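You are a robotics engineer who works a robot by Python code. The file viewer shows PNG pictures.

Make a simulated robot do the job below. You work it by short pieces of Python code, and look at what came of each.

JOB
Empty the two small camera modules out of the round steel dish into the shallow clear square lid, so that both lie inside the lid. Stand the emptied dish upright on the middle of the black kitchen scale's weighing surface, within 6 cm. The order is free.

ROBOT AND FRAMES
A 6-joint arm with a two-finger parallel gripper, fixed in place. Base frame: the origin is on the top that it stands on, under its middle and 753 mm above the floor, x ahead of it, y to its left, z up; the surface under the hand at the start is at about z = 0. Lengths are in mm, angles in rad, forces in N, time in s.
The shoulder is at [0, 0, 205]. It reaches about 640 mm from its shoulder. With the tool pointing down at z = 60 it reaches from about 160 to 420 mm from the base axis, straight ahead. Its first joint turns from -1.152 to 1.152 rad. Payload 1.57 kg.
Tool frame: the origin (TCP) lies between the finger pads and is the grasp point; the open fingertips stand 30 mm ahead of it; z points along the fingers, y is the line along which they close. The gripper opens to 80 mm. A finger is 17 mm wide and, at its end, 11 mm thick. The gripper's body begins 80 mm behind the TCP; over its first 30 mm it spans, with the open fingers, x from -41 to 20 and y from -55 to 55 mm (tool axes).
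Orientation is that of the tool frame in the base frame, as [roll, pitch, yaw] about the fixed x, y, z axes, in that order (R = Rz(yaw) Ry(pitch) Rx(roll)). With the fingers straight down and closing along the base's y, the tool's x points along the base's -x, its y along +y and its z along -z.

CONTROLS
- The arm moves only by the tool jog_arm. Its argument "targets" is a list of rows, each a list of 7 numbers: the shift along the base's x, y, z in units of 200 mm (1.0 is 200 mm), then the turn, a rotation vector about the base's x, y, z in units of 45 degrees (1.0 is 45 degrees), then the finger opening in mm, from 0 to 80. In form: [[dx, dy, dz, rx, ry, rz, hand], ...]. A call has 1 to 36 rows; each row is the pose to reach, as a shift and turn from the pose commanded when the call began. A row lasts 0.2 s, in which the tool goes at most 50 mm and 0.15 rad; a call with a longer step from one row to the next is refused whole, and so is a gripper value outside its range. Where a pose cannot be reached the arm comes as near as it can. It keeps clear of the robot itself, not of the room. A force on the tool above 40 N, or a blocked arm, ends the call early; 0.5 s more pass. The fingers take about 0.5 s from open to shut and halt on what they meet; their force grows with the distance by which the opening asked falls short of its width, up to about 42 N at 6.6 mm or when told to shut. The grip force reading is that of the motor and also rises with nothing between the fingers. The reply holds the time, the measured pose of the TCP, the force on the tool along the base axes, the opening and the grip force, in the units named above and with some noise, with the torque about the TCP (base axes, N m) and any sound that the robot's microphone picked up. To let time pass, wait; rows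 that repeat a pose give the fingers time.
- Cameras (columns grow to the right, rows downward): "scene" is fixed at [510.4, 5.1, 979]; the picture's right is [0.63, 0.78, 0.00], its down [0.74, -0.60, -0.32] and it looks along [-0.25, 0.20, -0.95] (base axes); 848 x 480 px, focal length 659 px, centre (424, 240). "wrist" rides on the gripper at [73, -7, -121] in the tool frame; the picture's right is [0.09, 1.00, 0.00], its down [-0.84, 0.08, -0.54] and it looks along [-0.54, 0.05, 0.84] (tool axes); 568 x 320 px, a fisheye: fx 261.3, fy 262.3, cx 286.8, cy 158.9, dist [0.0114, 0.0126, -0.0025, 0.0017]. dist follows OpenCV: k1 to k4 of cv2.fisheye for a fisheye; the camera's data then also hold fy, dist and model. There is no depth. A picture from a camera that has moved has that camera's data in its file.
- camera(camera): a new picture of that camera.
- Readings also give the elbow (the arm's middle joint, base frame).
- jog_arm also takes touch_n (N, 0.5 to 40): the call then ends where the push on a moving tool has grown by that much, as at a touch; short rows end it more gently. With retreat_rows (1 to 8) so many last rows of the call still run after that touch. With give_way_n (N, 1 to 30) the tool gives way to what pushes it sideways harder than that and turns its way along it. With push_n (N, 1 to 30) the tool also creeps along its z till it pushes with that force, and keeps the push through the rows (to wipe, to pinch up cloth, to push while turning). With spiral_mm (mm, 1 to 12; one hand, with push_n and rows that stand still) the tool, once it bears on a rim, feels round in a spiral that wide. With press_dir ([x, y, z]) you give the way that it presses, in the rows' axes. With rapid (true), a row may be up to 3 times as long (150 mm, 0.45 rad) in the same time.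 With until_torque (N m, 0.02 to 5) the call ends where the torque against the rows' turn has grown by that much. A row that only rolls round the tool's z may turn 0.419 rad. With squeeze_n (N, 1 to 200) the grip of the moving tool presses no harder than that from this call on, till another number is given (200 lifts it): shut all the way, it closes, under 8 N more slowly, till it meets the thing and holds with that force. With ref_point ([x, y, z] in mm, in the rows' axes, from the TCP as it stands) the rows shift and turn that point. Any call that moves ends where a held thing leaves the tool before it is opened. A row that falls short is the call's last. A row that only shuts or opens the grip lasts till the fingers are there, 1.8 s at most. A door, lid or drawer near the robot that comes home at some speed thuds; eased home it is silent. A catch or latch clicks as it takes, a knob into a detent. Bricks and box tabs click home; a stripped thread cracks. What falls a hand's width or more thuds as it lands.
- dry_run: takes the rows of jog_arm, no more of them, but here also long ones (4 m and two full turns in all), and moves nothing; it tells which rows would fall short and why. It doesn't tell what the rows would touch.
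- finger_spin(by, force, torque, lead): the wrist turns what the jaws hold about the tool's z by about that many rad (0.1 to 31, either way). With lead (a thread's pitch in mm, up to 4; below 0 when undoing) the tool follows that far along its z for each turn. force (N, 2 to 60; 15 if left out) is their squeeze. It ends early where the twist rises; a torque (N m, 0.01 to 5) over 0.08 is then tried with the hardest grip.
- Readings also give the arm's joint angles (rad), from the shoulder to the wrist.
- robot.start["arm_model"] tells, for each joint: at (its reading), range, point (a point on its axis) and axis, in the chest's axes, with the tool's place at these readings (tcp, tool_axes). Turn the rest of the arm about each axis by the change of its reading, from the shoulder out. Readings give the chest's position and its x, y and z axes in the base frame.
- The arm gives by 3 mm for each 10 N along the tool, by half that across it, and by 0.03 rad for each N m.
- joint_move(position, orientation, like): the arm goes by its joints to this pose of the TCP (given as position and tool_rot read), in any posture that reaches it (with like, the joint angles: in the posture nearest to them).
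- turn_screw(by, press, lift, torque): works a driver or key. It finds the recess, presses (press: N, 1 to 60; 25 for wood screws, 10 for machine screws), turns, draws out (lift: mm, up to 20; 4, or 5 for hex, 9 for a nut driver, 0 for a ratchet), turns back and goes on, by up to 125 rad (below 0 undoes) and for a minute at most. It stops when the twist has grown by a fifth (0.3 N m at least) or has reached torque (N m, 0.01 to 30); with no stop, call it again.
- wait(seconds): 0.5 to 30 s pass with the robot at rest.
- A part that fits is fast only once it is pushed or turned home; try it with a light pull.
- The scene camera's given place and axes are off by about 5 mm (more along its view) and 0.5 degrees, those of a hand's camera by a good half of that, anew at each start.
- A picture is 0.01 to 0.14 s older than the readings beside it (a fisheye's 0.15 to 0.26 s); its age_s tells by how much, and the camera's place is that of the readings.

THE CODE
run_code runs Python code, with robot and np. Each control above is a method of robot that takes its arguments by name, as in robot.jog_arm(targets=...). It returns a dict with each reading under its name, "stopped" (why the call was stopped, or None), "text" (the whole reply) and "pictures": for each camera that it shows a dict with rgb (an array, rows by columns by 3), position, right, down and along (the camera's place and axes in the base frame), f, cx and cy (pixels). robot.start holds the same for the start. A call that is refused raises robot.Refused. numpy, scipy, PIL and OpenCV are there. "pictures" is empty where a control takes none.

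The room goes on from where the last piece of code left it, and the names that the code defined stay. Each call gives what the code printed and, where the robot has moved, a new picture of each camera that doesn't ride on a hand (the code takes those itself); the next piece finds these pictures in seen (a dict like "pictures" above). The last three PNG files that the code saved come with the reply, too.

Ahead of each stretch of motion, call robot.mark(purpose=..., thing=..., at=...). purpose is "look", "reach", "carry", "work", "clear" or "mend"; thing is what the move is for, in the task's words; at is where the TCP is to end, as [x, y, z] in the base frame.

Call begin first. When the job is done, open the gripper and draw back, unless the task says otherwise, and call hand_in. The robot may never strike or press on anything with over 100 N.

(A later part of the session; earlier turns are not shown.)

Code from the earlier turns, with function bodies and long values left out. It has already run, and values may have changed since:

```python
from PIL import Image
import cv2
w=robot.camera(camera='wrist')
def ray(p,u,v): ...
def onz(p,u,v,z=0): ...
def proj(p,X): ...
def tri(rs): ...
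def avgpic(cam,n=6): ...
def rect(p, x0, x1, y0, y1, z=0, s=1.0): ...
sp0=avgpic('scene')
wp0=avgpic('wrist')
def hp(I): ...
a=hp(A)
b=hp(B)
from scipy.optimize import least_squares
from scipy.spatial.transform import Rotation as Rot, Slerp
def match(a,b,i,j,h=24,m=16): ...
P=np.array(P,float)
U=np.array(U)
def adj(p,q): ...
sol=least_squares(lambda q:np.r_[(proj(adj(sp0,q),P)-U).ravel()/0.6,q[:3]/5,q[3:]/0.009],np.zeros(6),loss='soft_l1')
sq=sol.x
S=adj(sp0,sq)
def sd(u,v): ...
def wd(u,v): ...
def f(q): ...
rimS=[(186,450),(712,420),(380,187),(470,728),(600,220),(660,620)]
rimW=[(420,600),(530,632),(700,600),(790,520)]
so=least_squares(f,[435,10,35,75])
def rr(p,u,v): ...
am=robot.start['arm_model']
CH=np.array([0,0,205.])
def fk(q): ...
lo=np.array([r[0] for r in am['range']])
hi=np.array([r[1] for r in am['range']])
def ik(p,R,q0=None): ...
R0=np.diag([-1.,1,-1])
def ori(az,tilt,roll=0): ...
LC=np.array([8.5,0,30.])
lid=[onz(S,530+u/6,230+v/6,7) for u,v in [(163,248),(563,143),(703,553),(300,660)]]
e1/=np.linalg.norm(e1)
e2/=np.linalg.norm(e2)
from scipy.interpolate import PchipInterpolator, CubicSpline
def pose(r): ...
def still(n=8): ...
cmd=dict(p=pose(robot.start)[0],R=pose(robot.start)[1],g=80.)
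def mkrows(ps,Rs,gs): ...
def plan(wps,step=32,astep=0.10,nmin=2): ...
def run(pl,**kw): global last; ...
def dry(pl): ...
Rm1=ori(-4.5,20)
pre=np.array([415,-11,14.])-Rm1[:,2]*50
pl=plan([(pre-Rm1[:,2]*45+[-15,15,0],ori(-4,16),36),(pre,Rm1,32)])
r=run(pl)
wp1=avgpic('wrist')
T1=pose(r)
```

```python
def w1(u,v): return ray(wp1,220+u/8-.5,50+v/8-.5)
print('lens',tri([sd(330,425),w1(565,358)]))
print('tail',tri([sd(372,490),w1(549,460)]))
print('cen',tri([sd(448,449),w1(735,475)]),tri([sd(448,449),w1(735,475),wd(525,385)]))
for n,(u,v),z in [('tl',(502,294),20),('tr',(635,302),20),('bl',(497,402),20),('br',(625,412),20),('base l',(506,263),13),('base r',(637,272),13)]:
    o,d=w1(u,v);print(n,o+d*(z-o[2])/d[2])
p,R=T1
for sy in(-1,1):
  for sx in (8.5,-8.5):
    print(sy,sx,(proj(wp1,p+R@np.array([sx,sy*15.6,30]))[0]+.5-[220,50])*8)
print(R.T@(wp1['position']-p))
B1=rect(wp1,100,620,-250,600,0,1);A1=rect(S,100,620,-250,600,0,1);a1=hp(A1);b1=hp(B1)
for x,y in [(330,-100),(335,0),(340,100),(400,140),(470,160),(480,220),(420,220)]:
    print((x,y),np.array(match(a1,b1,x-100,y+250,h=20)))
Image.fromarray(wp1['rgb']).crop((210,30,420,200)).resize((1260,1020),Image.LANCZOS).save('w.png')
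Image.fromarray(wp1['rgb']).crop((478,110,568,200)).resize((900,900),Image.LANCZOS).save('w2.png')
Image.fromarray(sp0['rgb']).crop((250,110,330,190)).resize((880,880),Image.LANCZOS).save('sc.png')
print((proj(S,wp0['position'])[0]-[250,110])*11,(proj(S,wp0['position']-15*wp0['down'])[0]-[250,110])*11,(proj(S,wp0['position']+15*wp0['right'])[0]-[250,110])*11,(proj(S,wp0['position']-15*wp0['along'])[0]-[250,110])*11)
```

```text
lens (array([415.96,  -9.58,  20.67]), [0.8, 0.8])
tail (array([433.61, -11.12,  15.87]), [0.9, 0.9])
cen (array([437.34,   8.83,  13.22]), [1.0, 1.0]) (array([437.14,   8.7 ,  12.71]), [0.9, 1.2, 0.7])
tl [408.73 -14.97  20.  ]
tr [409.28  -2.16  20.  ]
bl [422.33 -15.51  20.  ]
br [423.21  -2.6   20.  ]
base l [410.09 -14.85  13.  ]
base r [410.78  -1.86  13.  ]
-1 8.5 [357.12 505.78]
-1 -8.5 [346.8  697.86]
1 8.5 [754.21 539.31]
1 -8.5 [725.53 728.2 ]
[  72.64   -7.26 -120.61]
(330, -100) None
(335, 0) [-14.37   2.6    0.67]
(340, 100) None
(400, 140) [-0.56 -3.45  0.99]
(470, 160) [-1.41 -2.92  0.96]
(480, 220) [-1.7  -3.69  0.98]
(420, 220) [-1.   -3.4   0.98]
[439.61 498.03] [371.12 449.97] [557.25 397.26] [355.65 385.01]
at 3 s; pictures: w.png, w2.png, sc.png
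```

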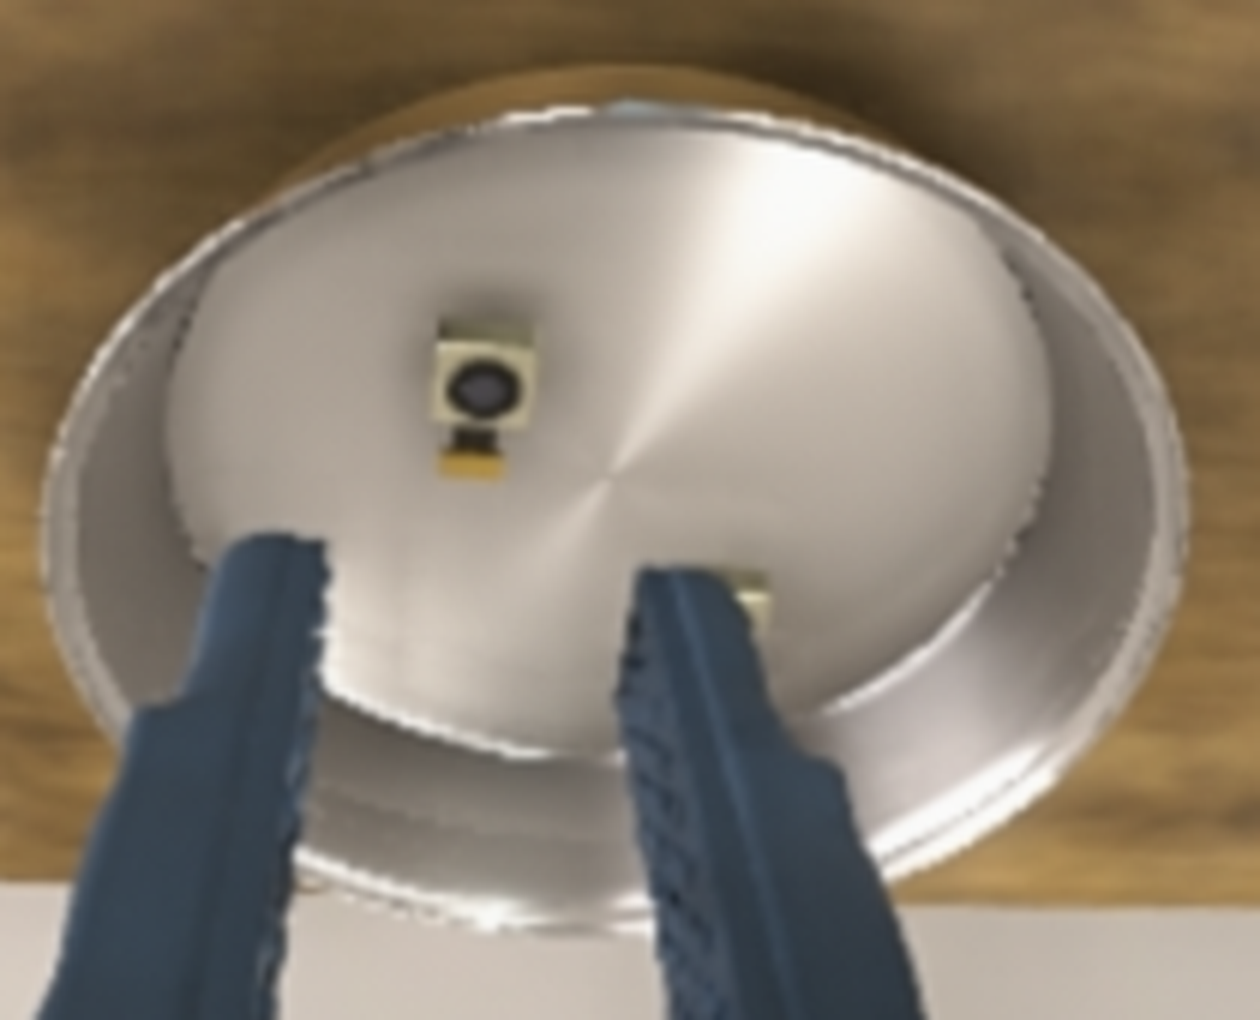

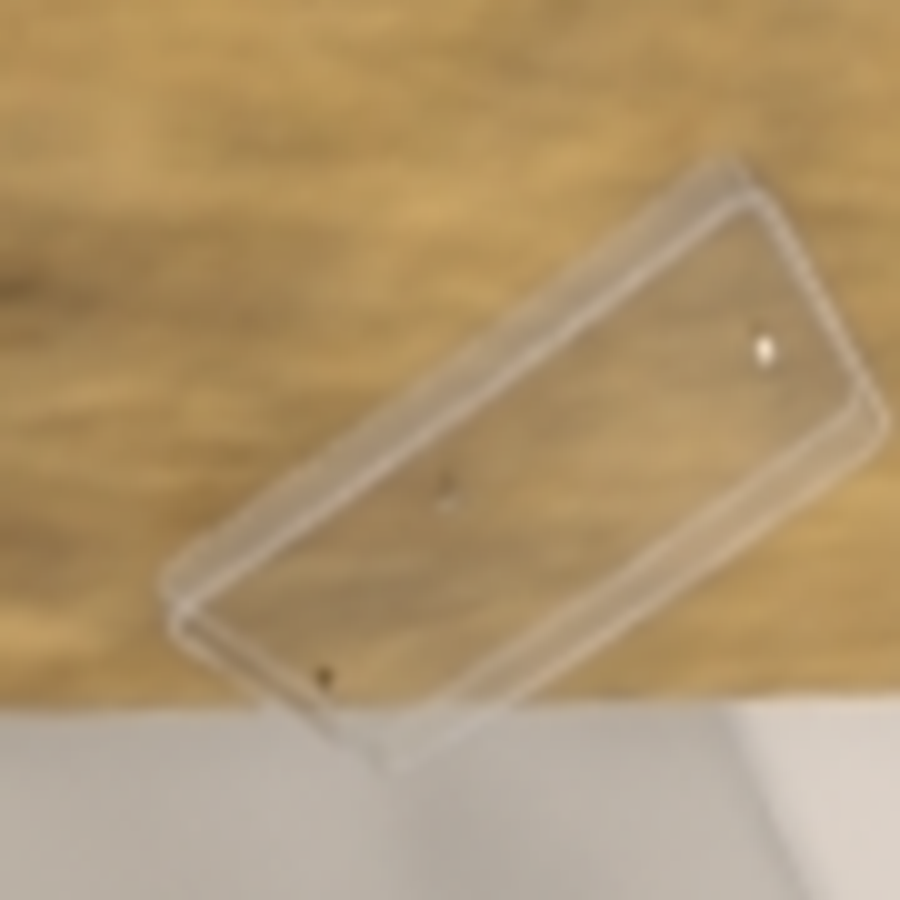

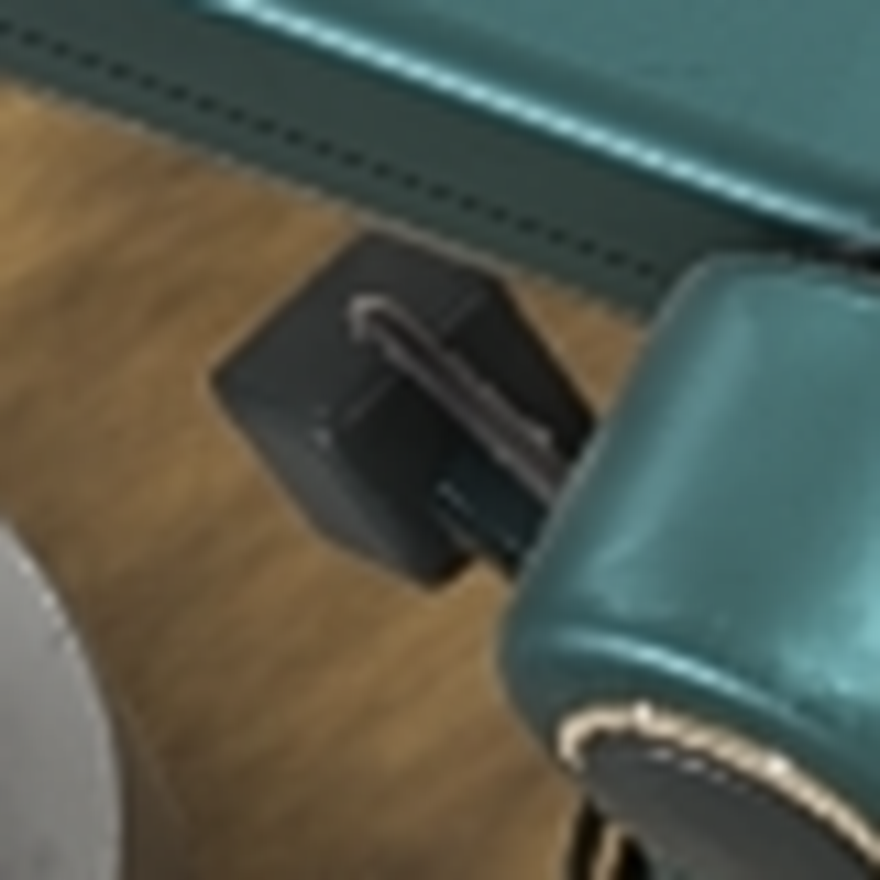

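```python
sp1=avgpic('scene')
Image.fromarray(sp1['rgb']).crop((325,355,405,430)).resize((960,900),Image.LANCZOS).save('sc.png')
p,R=T1
for sy in(-1,1):
  for sx in (8.5,-8.5):
    print(sy,sx,(proj(S,p+R@np.array([sx,sy*15.6,30]))[0]-[325,355])*12,(proj(S,p+R@np.array([sx,sy*26.6,30]))[0]-[325,355])*12)
def wadj(p,q):
    C=np.stack([p['right'],p['down'],p['along']],1)
    return adj(p,np.r_[C@q[:3],C@q[3:]])
pairs=[(wp0,proj(wp0,X)[0],u) for X,u in zip(P,U)]
n0=len(pairs)
for x in range(300,540,20):
  for y in range(-200,330,20):
    mm=match(a1,b1,x-100,y+250,h=18,m=10)
    if mm and mm[2]>0.95 and np.hypot(x-437,y-8)>105:
        pairs.append((wp1,proj(wp1,[x,y,0])[0],proj(S,[x+mm[0],y+mm[1],0])[0]))
print(n0,len(pairs))
T0=pose(robot.start)
tips=[((8.5,-15.6),(355,560)),((-8.5,-15.6),(350,742)),((8.5,15.6),(772,598)),((-8.5,15.6),(745,778))]
def res(q):
    Sx=adj(sp0,q[:6]);W={id(wp0):wadj(wp0,q[6:12]),id(wp1):wadj(wp1,q[6:12])};r=[]
    for wp_,uw,us in pairs:
        r+=list(((onz(W[id(wp_)],*uw,q[12])-onz(Sx,*us,q[12]))[:2])/1.5)
    for (x,y),uv in tips:
        r+=list((proj(W[id(wp1)],T1[0]+T1[1]@np.array([x,y,30+q[13]]))[0]+.5-[220,50]-np.array(uv)/8)/1.0)
    return np.r_[r,q[:3]/6,q[3:6]/.009,q[6:9]/3,q[9:12]/.005,q[12]/1.5,q[13]/2]
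so=least_squares(res,np.zeros(14),loss='soft_l1',x_scale=[1,1,1,.002,.002,.002]*2+[1,1]);Q=so.x
print(Q[:3],np.degrees(Q[3:6]),Q[6:9],np.degrees(Q[9:12]),Q[12:],np.abs(so.fun[:-22]).mean(),so.fun[-22:-14])
S=adj(sp0,Q[:6]);WQ=Q[6:12];W1=wadj(wp1,WQ);W0=wadj(wp0,WQ)
def w1(u,v): return ray(W1,220+u/8-.5,50+v/8-.5)
def wd(u,v):return ray(W0,160+u/8-.5,120+v/8-.5)
print('lens',tri([sd(330,425),w1(565,358)]))
print('tail',tri([sd(372,490),w1(549,460)]))
print('cen',tri([sd(448,449),w1(735,475),wd(525,385)]))
print('lens2',tri([sd(565,468),wd(603,505)]),tri([sd(607,535),wd(603,560)]))
def wl(u,v): return ray(W1,478+u/10-.5,110+v/10-.5)
def sl(u,v): return ray(S,530+u/6,230+v/6)
print('lid a top',tri([sl(175,250),wl(752,195)]),'d top',tri([sl(303,648),wl(176,622)]),'b top',tri([sl(558,152),wl(885,425)]))
print('specks',tri([sl(395,237),wl(765,350)]),tri([sl(531,570),wl(323,678)]))
for sy in(-1,1):
  for sx in (8.5,-8.5):
    print(sy,sx,(proj(S,p+R@np.array([sx,sy*15.6,30]))[0]-[325,355])*12,(proj(S,p+R@np.array([sx,sy*26.6,30]))[0]-[325,355])*12)
```

```text
-1 8.5 [372.28 535.6 ] [291.16 592.62]
-1 -8.5 [444.4  651.43] [362.55 709.29]
1 8.5 [600.6  375.13] [680.47 318.99]
1 -8.5 [674.74 488.58] [755.31 431.61]
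103 162
[-1.01 -1.58  1.61] [-0.28 -0.14 -0.09] [-1.89 -2.75 -0.59] [ 0.13  0.41 -0.2 ] [ 0.44 -2.03] 0.22234805235101693 [ 1.38 -0.45  0.5   0.79 -0.71 -0.76 -1.22  0.25]
lens (array([411.96,  -9.5 ,  20.39]), [0.0, 0.0])
tail (array([429.5 , -10.9 ,  15.49]), [0.1, 0.1])
cen (array([433.2 ,   9.17,  11.94]), [0.4, 0.4, 0.6])
lens2 (array([454.54,  27.09,  20.87]), [0.3, 0.3]) (array([472.5 ,  25.71,  16.75]), [0.1, 0.1])
lid a top (array([430.61, 330.68,   7.51]), [0.3, 0.3]) d top (array([524.92, 286.21,   8.33]), [0.3, 0.3]) b top (array([473.27, 425.35,   5.95]), [0.2, 0.2])
specks (array([463.37, 378.33,   2.43]), [0.5, 0.5]) (array([547.07, 344.89,   2.7 ]), [0.3, 0.3])
-1 8.5 [388.43 564.86] [306.48 621.92]
-1 -8.5 [460.94 681.79] [378.26 739.72]
1 8.5 [618.98 404.34] [699.61 348.2 ]
1 -8.5 [693.53 518.83] [774.87 461.84]
at 3 s; pictures: sc.png
```

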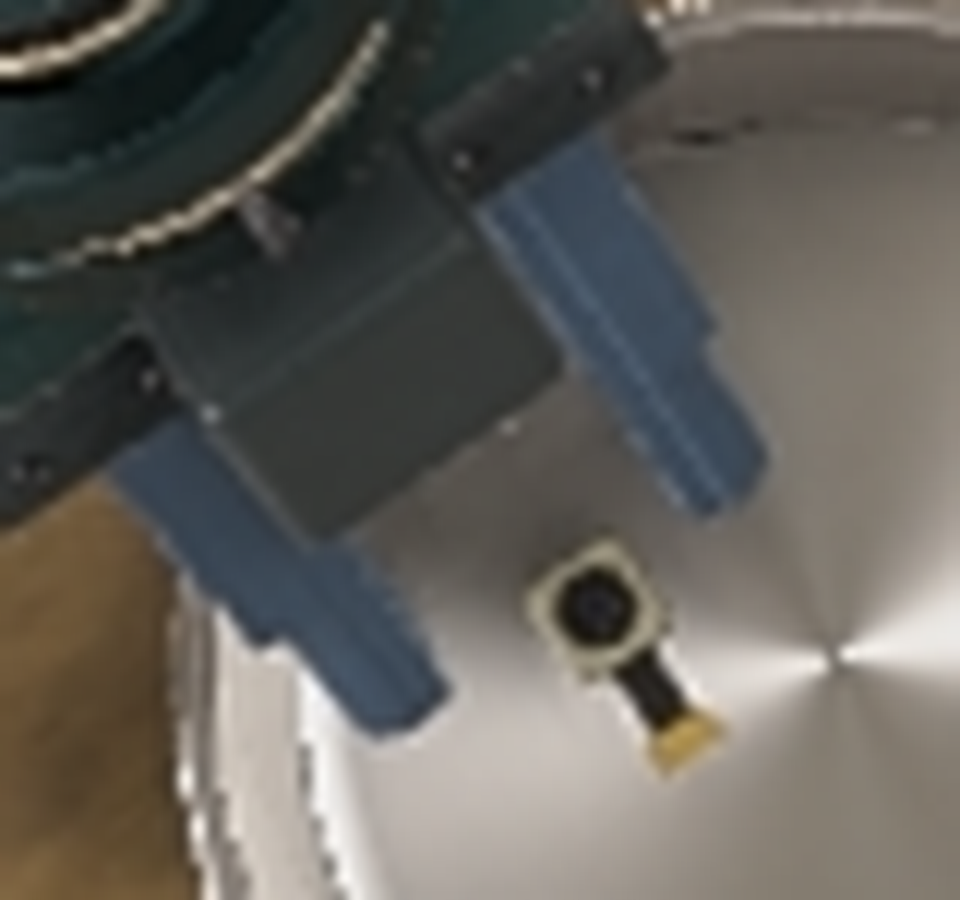

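```python
def wshot(box=(220,70,360,190),full=True):
    wp=wadj(avgpic('wrist',4),WQ);I=Image.fromarray(wp['rgb'])
    if full: I.resize((1136,640),Image.LANCZOS).save('w.png')
    I.crop(box).resize(((box[2]-box[0])*8,(box[3]-box[1])*8),Image.LANCZOS).save('w2.png');return wp
pl=plan([([409,-9.6,12.8],Rm1,26)],step=12)
robot.mark(purpose='reach',thing='first camera module in the steel dish',at=pl[0][-1].tolist())
r=run(pl,touch_n=3)
W2=wshot()
```

```text
clock: 5.6
position: [406.6, -9.0, 44.8]
tool_rot: [3.138, 0.346, 3.064]
wrist_force: [0.5, -0.6, 0.9]
ft_torque: [0.0, -0.02, -0.04]
finger_gap: 24.9
gripper_force: 0.2
joint angles: [-0.108, 0.74, 0.0, 1.576, -0.127, 0.487, 0.288]
elbow: [171.1, 19.2, 355.7]
joints allow a turn about the tool's z of: [2.618, -3.316]
chest position: [-1.0, -0.0, 205.3]
chest axes: [[1.0, 0.0, 0.0], [0.0, 1.0, 0.0], [0.0, 0.0, 1.0]]
stopped in row 7: the force on the tool changed by as much as was asked; the commanded pose now lies on the row's line, as far along as the tool got
tip corner [408.78  -9.06  13.7 ] cmd [408.78  -9.06  13.7 ] stopped stopped in row 7: the force on the tool changed by as much as was asked; the commanded pose now lies on the row's line, as far along as the tool got
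at 6 s; pictures: scene, w.png, w2.png
```

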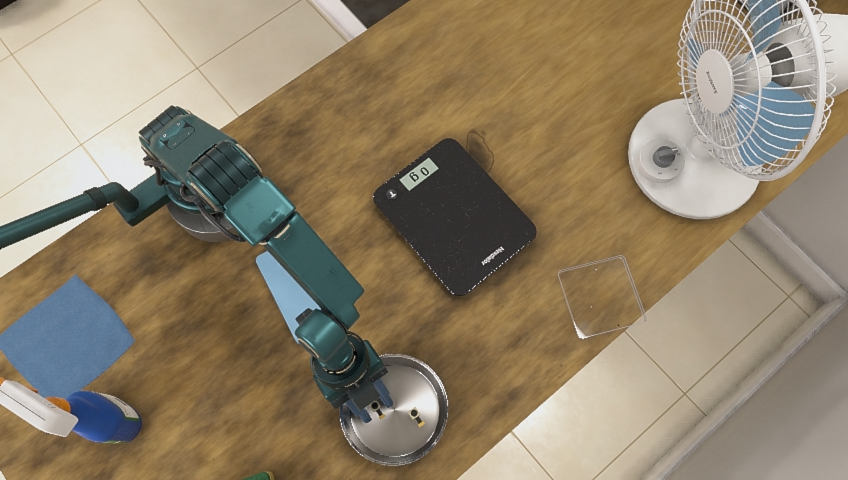

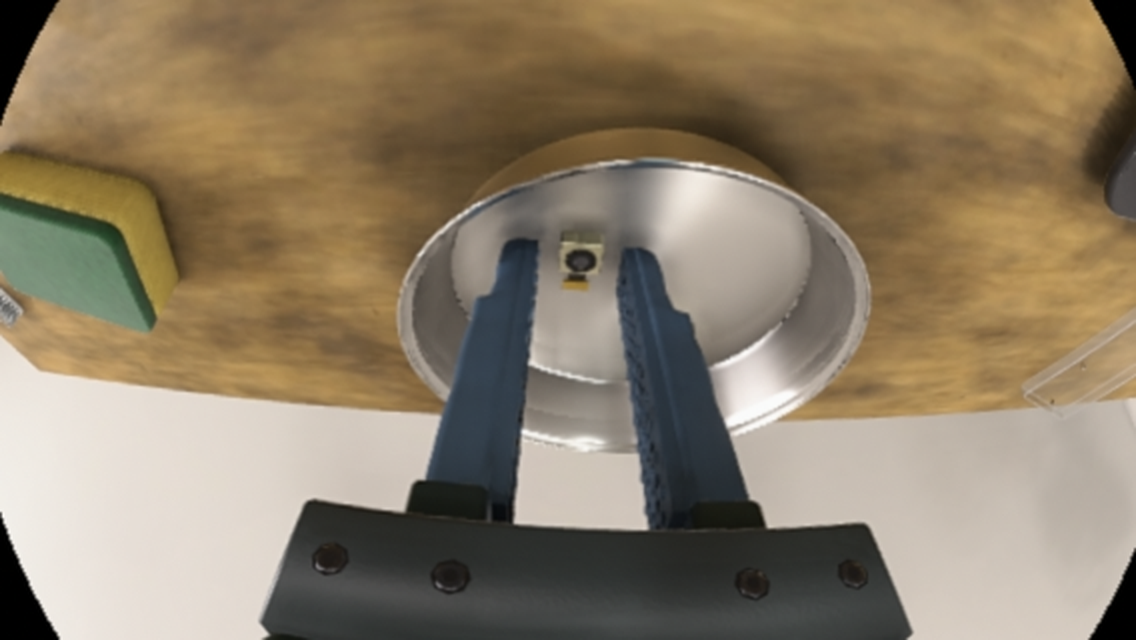

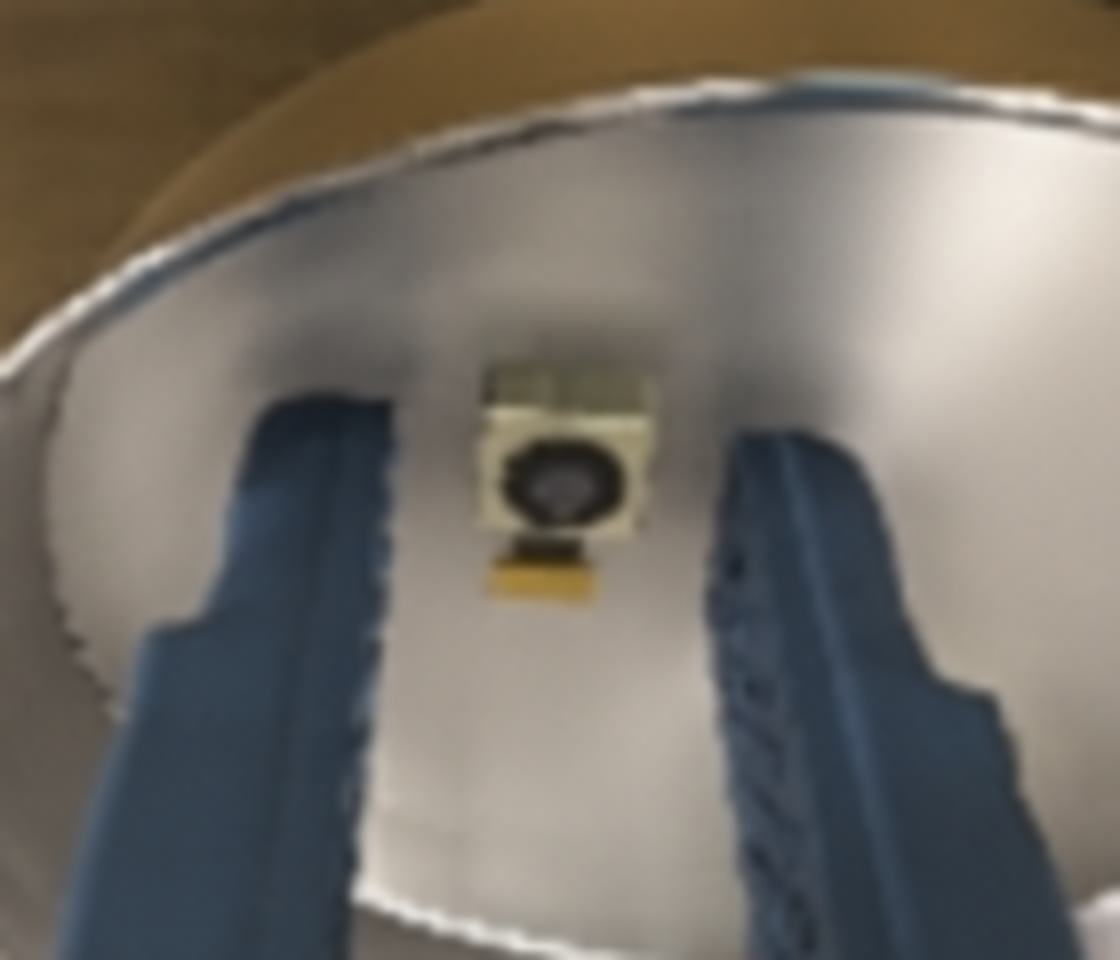

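```python
robot.mark(purpose='reach',thing='first camera module in the steel dish',at=(cmd['p']+[0,0,.5]).tolist())
r=run(([cmd['p']+[0,0,.5]],[cmd['R']],[0]),squeeze_n=10)
W3=wshot(full=False)
```

```text
clock: 7.0
position: [406.2, -8.8, 44.7]
tool_rot: [3.14, 0.346, 3.064]
wrist_force: [0.0, 0.6, 0.4]
ft_torque: [-0.01, 0.03, 0.03]
finger_gap: 12.3
gripper_force: 9.9
joint angles: [-0.108, 0.74, 0.0, 1.58, -0.131, 0.485, 0.291]
elbow: [171.1, 19.2, 355.7]
joints allow a turn about the tool's z of: [2.618, -3.316]
chest position: [-1.0, -0.0, 205.3]
chest axes: [[1.0, 0.0, 0.0], [0.0, 1.0, 0.0], [0.0, 0.0, 1.0]]
tip corner [408.38  -8.92  13.6 ] cmd [408.78  -9.06  14.2 ] stopped None
at 7 s; pictures: scene, w2.png
```

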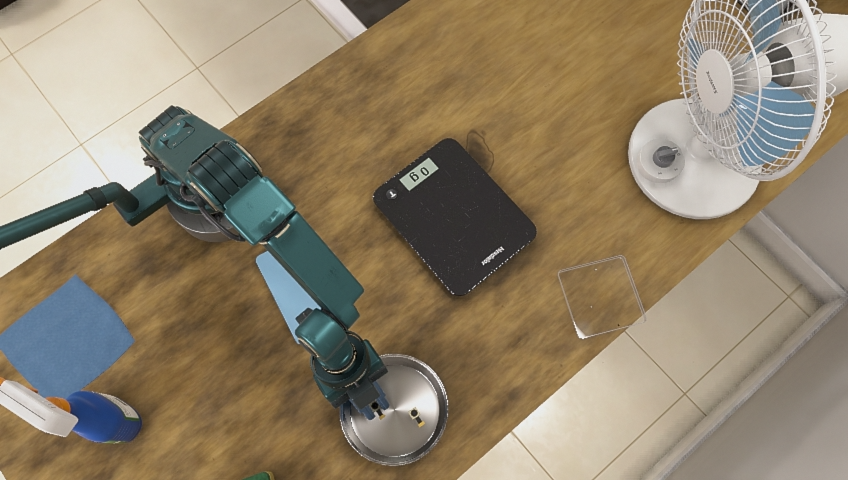

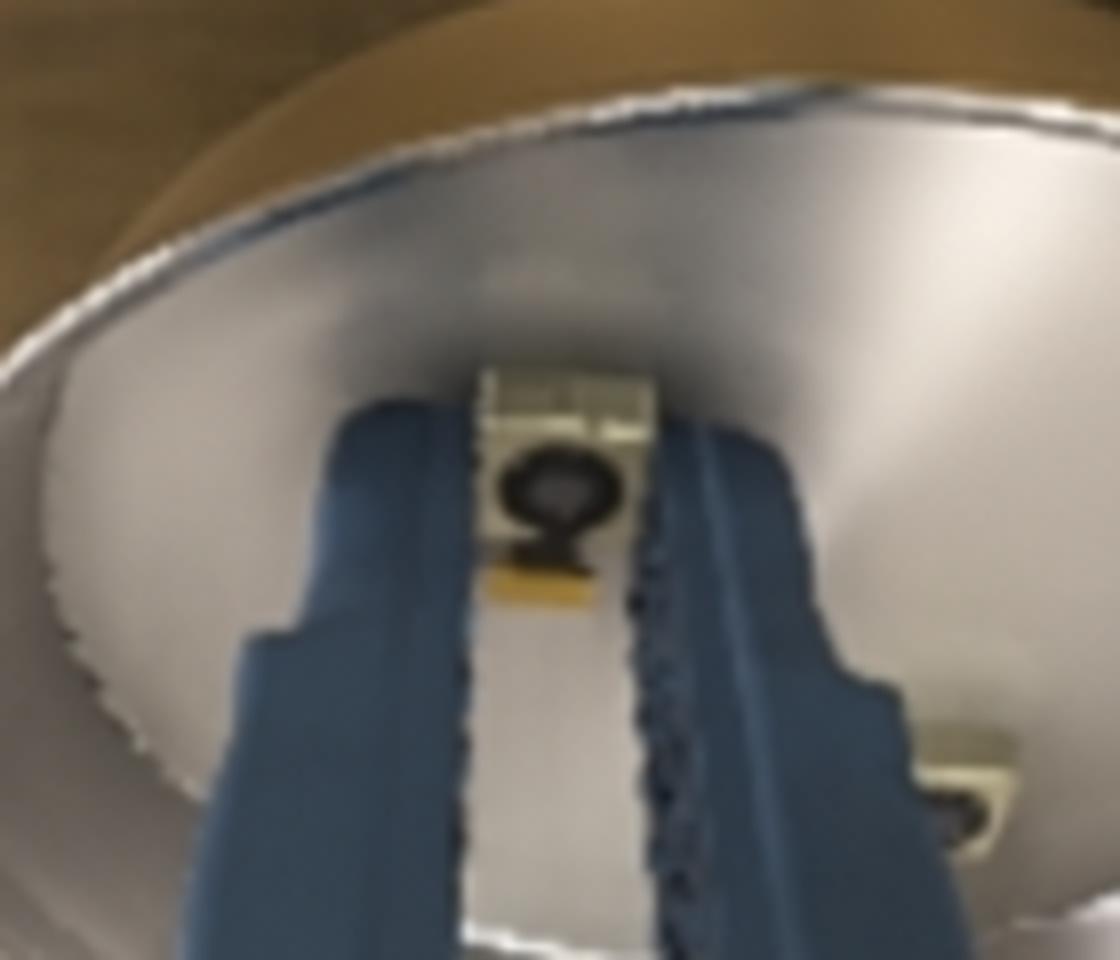

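```python
lid=np.array([onz(S,530+u/6,230+v/6,7.5) for u,v in [(163,248),(563,143),(703,553),(300,660)]])
print(lid,lid.mean(0))
e1=(lid[1]-lid[0]);e2=(lid[3]-lid[0]);print(np.linalg.norm(e1),np.linalg.norm(e2));e1/=np.linalg.norm(e1);e2/=np.linalg.norm(e2)
def lp(u,v,z): p=lid[0]+u*e1+v*e2;p[2]=z;return p
for u,v in [(38,32),(30,69)]:
    p=lp(u,v,4)
    for t in (46,48,50,52):
        az=np.degrees(np.arctan2(p[1],p[0]))+3.8;R=ori(az,t)
        q,e=ik(p-R@LC,R)
        print((u,v),p,round(az,1),t,q,round(e,1),robot.dry_run(targets=mkrows([cmd['p']+[0,0,70],p+[0,0,50]-R@LC,p-R@LC],[cmd['R'],R,R],[0,0,0]))['text'])
def pol(r,a,z): return np.array([r*np.cos(np.radians(a)),r*np.sin(np.radians(a)),z])
def chk(pl):
    q=np.array(last['joint angles'])
    for p,R,g in zip(*pl):
        q,e=ik(p,R,q);print(p+R@LC,q,round(e,1),'cam z',round((p+R@np.array([84,-7,-114]))[2]),round(g))
    dry(pl)
RA=ori(37,50.5);pA=lp(30,69,4)
c0=cmd['p']+cmd['R']@LC
pl=plan([(c0+[2,3,45],ori(-4,20),0),(pol(450,7,92),ori(7,25),0),(pol(540,23,80),ori(26,40),0),(pA+[-6,-8,38],RA,0),(pA+[-2,-1.5,18],RA,0)],step=34,astep=.11)
chk(pl)
```

```text
[[428.06 328.82   7.5 ]
 [472.23 427.49   7.5 ]
 [570.49 379.6    7.5 ]
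 [526.86 283.6    7.5 ]] [499.41 354.88   7.5 ]
108.10459252216197 108.65594243427276
(38, 32) [472.68 350.18   4.  ] 40.3 46 [-0.71  1.39  0.    0.53 -0.01  0.42  0.01] 0.2 every row is in reach
(38, 32) [472.68 350.18   4.  ] 40.3 48 [-0.71  1.34  0.    0.67 -0.01  0.29  0.01] 0.0 every row is in reach
(38, 32) [472.68 350.18   4.  ] 40.3 50 [-0.71  1.31  0.    0.77 -0.01  0.19  0.02] 0.0 every row is in reach
(38, 32) [472.68 350.18   4.  ] 40.3 52 [-0.71  1.29  0.    0.86 -0.04  0.09  0.04] 0.0 every row is in reach
(30, 69) [503.06 327.48   4.  ] 36.9 46 [-0.65  1.49  0.    0.33 -0.02  0.51  0.02] 6.4 would fall short: row 2, 3 (row 2: the arm is stretched; short by 13.0 mm and 0.035 rad; no clear posture reaches the last pose from here; it does with the tool turned by [0.314, -0.419, 0.0] rad about the base axes)
(30, 69) [503.06 327.48   4.  ] 36.9 48 [-0.65  1.46  0.    0.42 -0.01  0.42  0.02] 3.0 every row is in reach
(30, 69) [503.06 327.48   4.  ] 36.9 50 [-0.65  1.43  0.    0.5  -0.01  0.34  0.01] 0.3 every row is in reach
(30, 69) [503.06 327.48   4.  ] 36.9 52 [-0.65  1.39  0.    0.63 -0.01  0.21  0.01] 0.2 every row is in reach
[408.92  -8.85  27.12] [-0.11  0.71  0.    1.56 -0.12  0.54  0.28] 0.0 cam z 137 0
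[409.91  -7.37  49.74] [-0.11  0.66  0.    1.52 -0.11  0.62  0.26] 0.0 cam z 159 0
[416.08   1.99  71.4 ] [-0.13  0.64  0.    1.44 -0.1   0.71  0.24] 0.0 cam z 180 0
[433.87  30.67  87.3 ] [-0.19  0.66  0.    1.33 -0.08  0.76  0.19] 0.0 cam z 190 0
[449.48  61.16  91.97] [-0.25  0.7   0.    1.25 -0.07  0.75  0.15] 0.0 cam z 189 0
[462.77  90.49  91.13] [-0.3   0.75  0.    1.19 -0.07  0.71  0.13] 0.0 cam z 182 0
[475.98 121.5   89.28] [-0.35  0.8   0.    1.12 -0.06  0.67  0.11] 0.0 cam z 173 0
[487.29 153.38  86.57] [-0.4   0.86  0.    1.05 -0.05  0.63  0.09] 0.0 cam z 163 0
[494.89 185.34  83.17] [-0.44  0.92  0.    1.   -0.04  0.57  0.07] 0.0 cam z 151 0
[497.07 216.74  79.21] [-0.49  0.96  0.    0.98 -0.04  0.49  0.06] 0.0 cam z 140 0
[497.07 251.97  72.65] [-0.54  1.01  0.    0.97 -0.02  0.4   0.02] 0.0 cam z 123 0
[497.06 287.09  62.27] [-0.59  1.08  0.    0.91  0.03  0.31 -0.03] 0.0 cam z 102 0
[497.06 313.77  47.89] [-0.63  1.18  0.    0.8   0.04  0.28 -0.05] 0.0 cam z 82 0
[498.44 323.24  33.45] [-0.64  1.27  0.    0.71  0.01  0.28 -0.01] 0.0 cam z 67 0
[501.06 325.98  22.  ] [-0.64  1.33  0.    0.63  0.    0.3  -0.01] 0.0 cam z 55 0
every row is in reach
at 7 s; pictures: scene
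```

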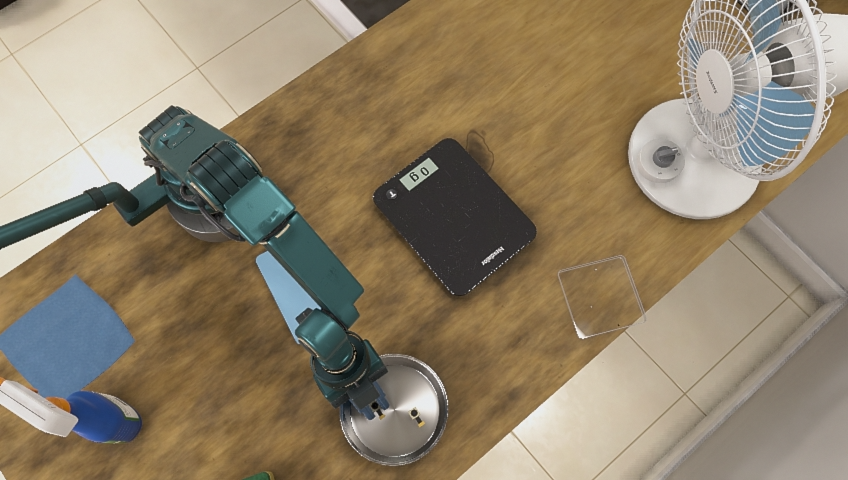

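```python
RB=ori(40.3,47);pB=lp(38,32,4)
pl=plan([(c0+[2,3,45],ori(-4,20),0),(pol(445,7,90),ori(7,25),0),(pol(525,25,80),ori(28,38),0),(pB+[-5,-9,38],RB,0),(pB+[-1,-1,17],RB,0)],step=34,astep=.11)
dry(pl)
robot.mark(purpose='carry',thing='first camera module into the clear square lid',at=(pB-RB@LC).tolist())
r=run(pl)
W4=wshot()
sp2=avgpic('scene',4);Image.fromarray(sp2['rgb']).crop((480,200,680,360)).resize((1000,800),Image.LANCZOS).save('sc.png')
print((proj(W4,lid)+.5)*2)
```

```text
every row is in reach
clock: 10.4
position: [459.4, 338.5, 47.5]
tool_rot: [-3.137, 0.817, -2.439]
wrist_force: [0.6, 1.2, 0.4]
ft_torque: [-0.04, -0.01, -0.02]
finger_gap: 12.3
gripper_force: 9.5
joint angles: [-0.71, 1.288, 0.0, 0.677, -0.024, 0.356, 0.026]
elbow: [169.6, 145.6, 246.9]
joints allow a turn about the tool's z of: [2.967, -2.967]
chest position: [-1.0, -0.0, 205.3]
chest axes: [[1.0, 0.0, 0.0], [0.0, 1.0, 0.0], [0.0, 0.0, 1.0]]
tip corner [471.74 348.77  20.77] cmd [471.68 349.18  21.  ] stopped None
[[650.57 140.24]
 [709.3  266.58]
 [486.79 272.51]
 [334.15 190.06]]
at 10 s; pictures: scene, w.png, w2.png, sc.png
```

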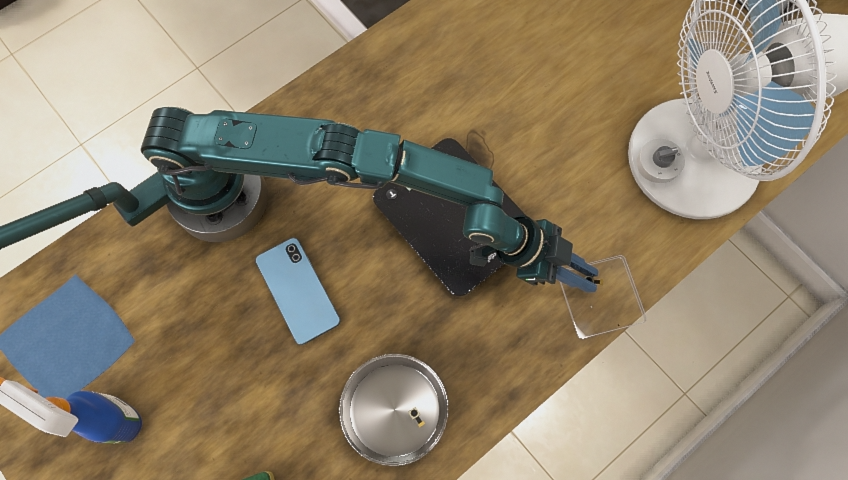

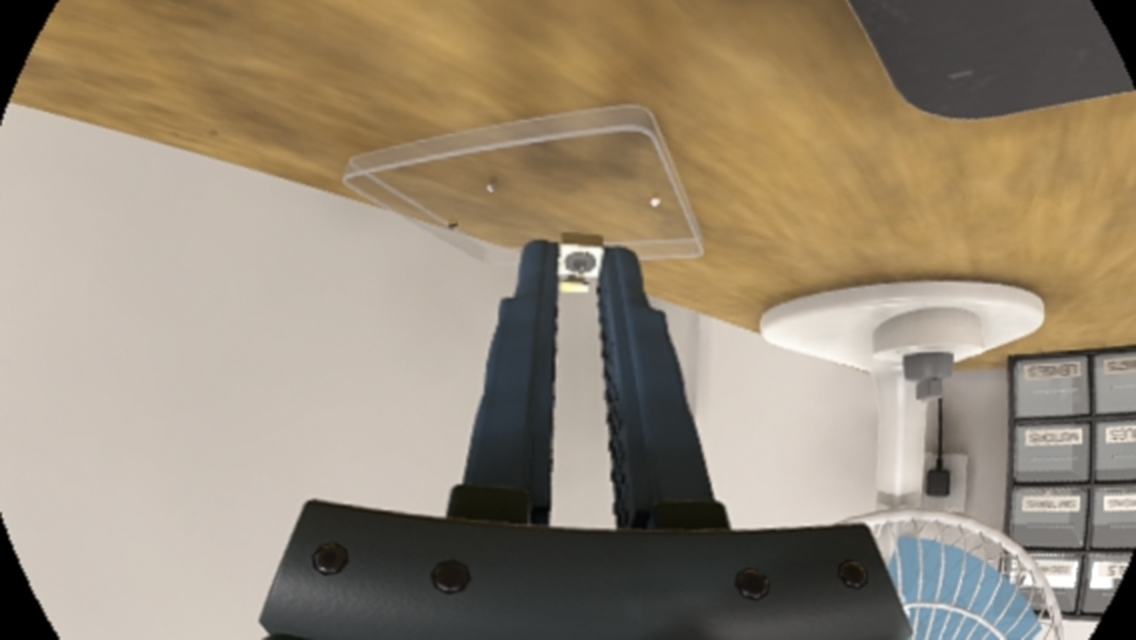

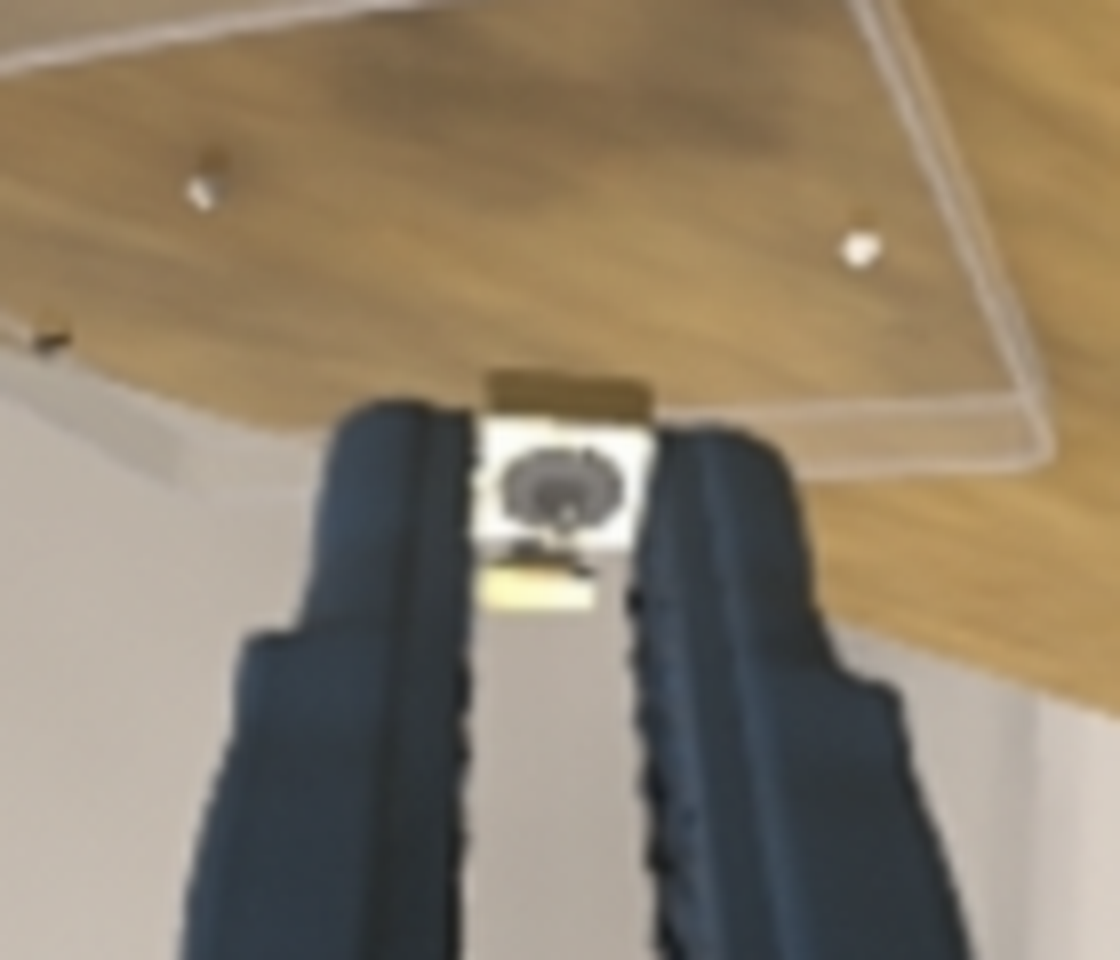

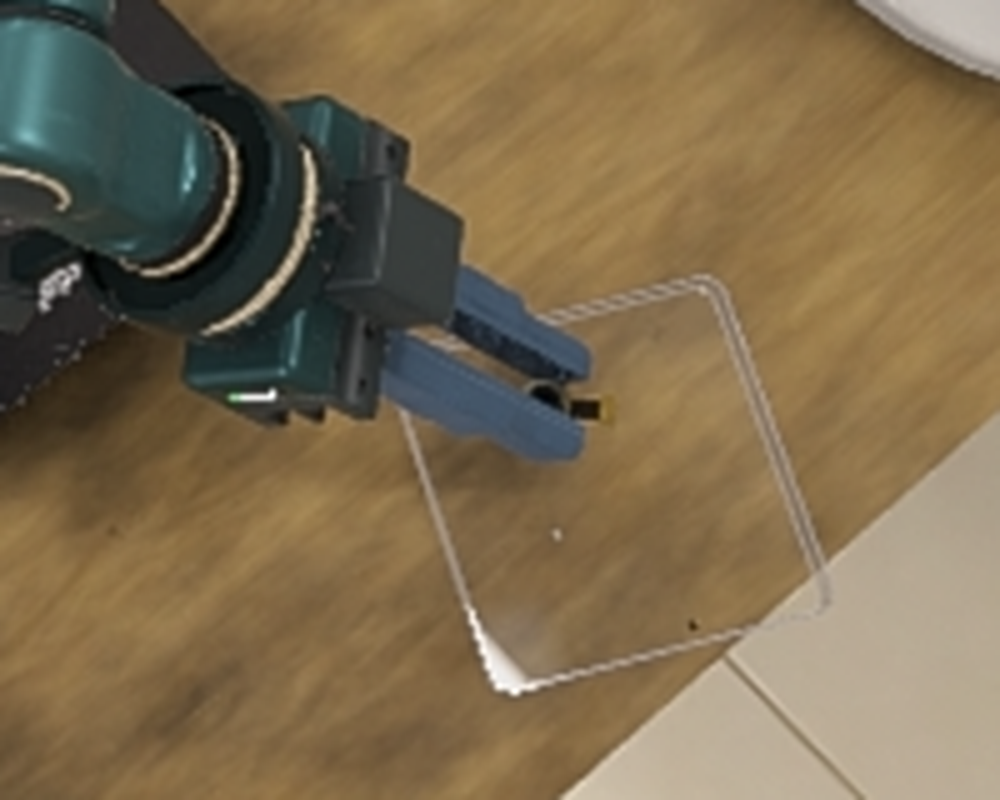

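```python
pl=plan([(pB+[0,0,-2],RB,0)],step=4)
robot.mark(purpose='carry',thing='first camera module into the clear square lid',at=pl[0][-1].tolist())
r=run(pl,touch_n=2)
W5=wshot()
```

```text
clock: 12.3
position: [460.6, 340.0, 30.1]
tool_rot: [-3.138, 0.821, -2.439]
wrist_force: [-0.1, 0.0, 0.2]
ft_torque: [0.02, 0.01, 0.0]
finger_gap: 12.3
gripper_force: 9.9
joint angles: [-0.709, 1.361, 0.0, 0.613, -0.023, 0.346, 0.024]
elbow: [173.9, 146.5, 230.4]
joints allow a turn about the tool's z of: [2.967, -2.967]
chest position: [-1.0, -0.0, 205.3]
chest axes: [[1.0, 0.0, 0.0], [0.0, 1.0, 0.0], [0.0, 0.0, 1.0]]
tip corner [473.   350.36   3.43] cmd [472.68 350.18   2.  ] stopped None
at 12 s; pictures: scene, w.png, w2.png
```

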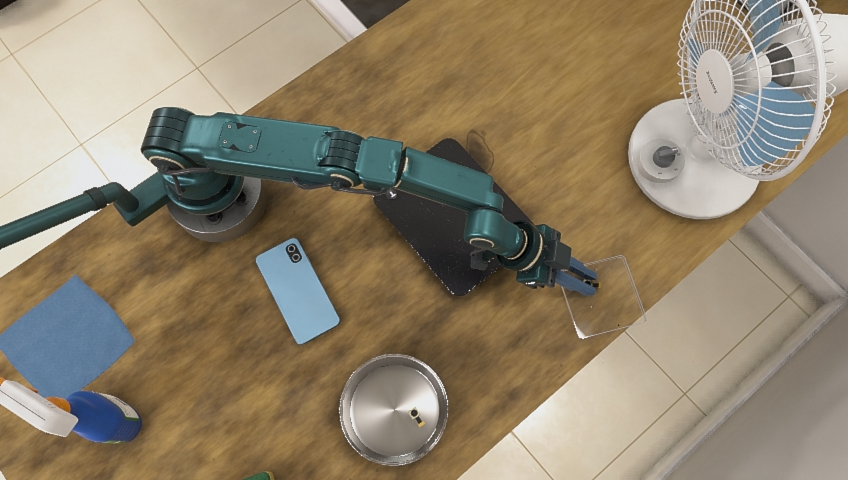

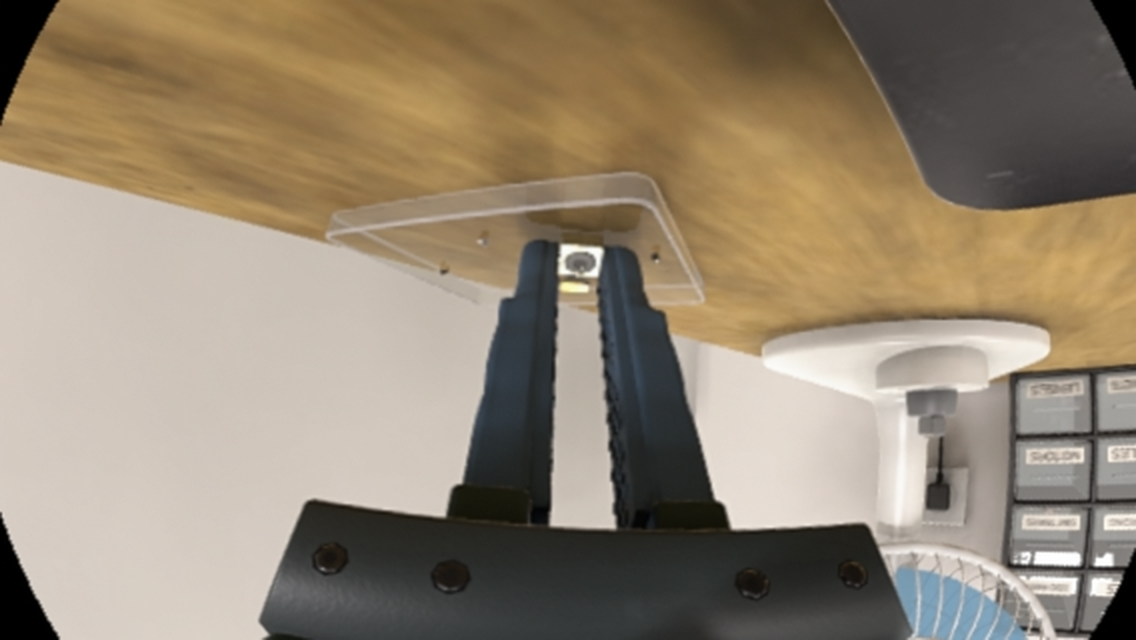

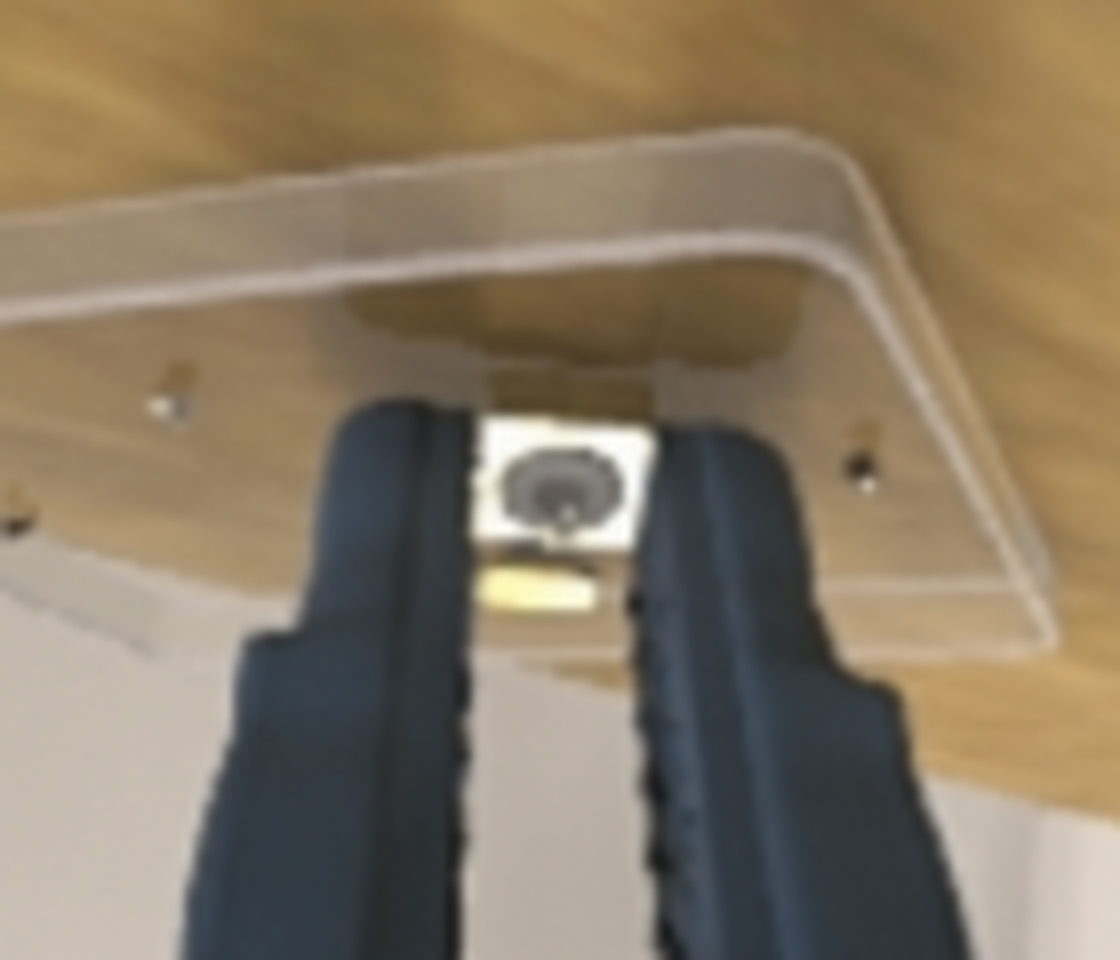

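```python
robot.mark(purpose='clear',thing='first camera module, laid in the lid',at=cmd['p'].tolist())
r=run(([cmd['p']],[cmd['R']],[24]))
W6=wshot(full=False)
Rm2=ori(-4.4,25);g2=np.array([452,27.0,13.0]);pre2=g2+[-10,1,32]
c0=cmd['p']+cmd['R']@LC
pl=plan([(c0+[-9,-8,32],RB,24),(pol(535,25,85),ori(27,40),26),(pol(458,8,80),ori(3,27),27),(pre2,Rm2,27)],step=36,astep=.12)
chk(pl)
```

```text
clock: 12.8
position: [460.7, 339.2, 28.5]
tool_rot: [-3.138, 0.821, -2.439]
wrist_force: [0.1, 0.3, -0.8]
mean force: [-0.07, -0.04, 0.81]
ft_torque: [0.03, -0.01, 0.03]
finger_gap: 24.2
gripper_force: 0.1
joint angles: [-0.709, 1.365, 0.0, 0.611, -0.023, 0.344, 0.024]
elbow: [172.3, 146.8, 227.2]
joints allow a turn about the tool's z of: [2.967, -2.967]
chest position: [-1.0, -0.0, 205.3]
chest axes: [[1.0, 0.0, 0.0], [0.0, 1.0, 0.0], [0.0, 0.0, 1.0]]
tip corner [473.1  349.56   1.83] cmd [472.68 350.18   2.  ] stopped None
[468.52 348.46  14.19] [-0.71  1.29  0.    0.72 -0.02  0.32  0.02] 0.1 cam z 57 24
[463.68 342.08  34.19] [-0.71  1.17  0.    0.85 -0.01  0.29  0.01] 0.0 cam z 77 24
[467.5  321.53  54.38] [-0.67  1.08  0.    0.93  0.01  0.33 -0.01] 0.0 cam z 100 25
[475.52 288.59  71.39] [-0.62  1.    0.    0.98 -0.02  0.39  0.03] 0.0 cam z 122 25
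[482.82 251.21  82.38] [-0.56  0.95  0.    1.01 -0.06  0.46  0.08] 0.0 cam z 140 26
[484.67 216.78  84.99] [-0.51  0.9   0.    1.07 -0.08  0.49  0.12] 0.0 cam z 148 26
[481.16 182.02  84.72] [-0.46  0.85  0.    1.14 -0.11  0.52  0.17] 0.0 cam z 155 26
[474.43 145.97  84.03] [-0.41  0.8   0.    1.21 -0.13  0.56  0.22] 0.0 cam z 162 26
[466.03 110.76  82.86] [-0.36  0.76  0.    1.26 -0.14  0.6   0.26] 0.0 cam z 168 27
[457.48  78.46  81.13] [-0.3   0.73  0.    1.3  -0.16  0.64  0.31] 0.0 cam z 173 27
[449.91  51.05  73.75] [-0.26  0.71  0.    1.35 -0.18  0.64  0.37] 0.0 cam z 170 27
[444.68  35.35  55.13] [-0.23  0.73  0.    1.42 -0.22  0.57  0.43] 0.0 cam z 153 27
[442.  28.  45.] [-0.21  0.74  0.    1.46 -0.24  0.54  0.47] 0.0 cam z 144 27
every row is in reach
at 13 s; pictures: scene, w2.png
```

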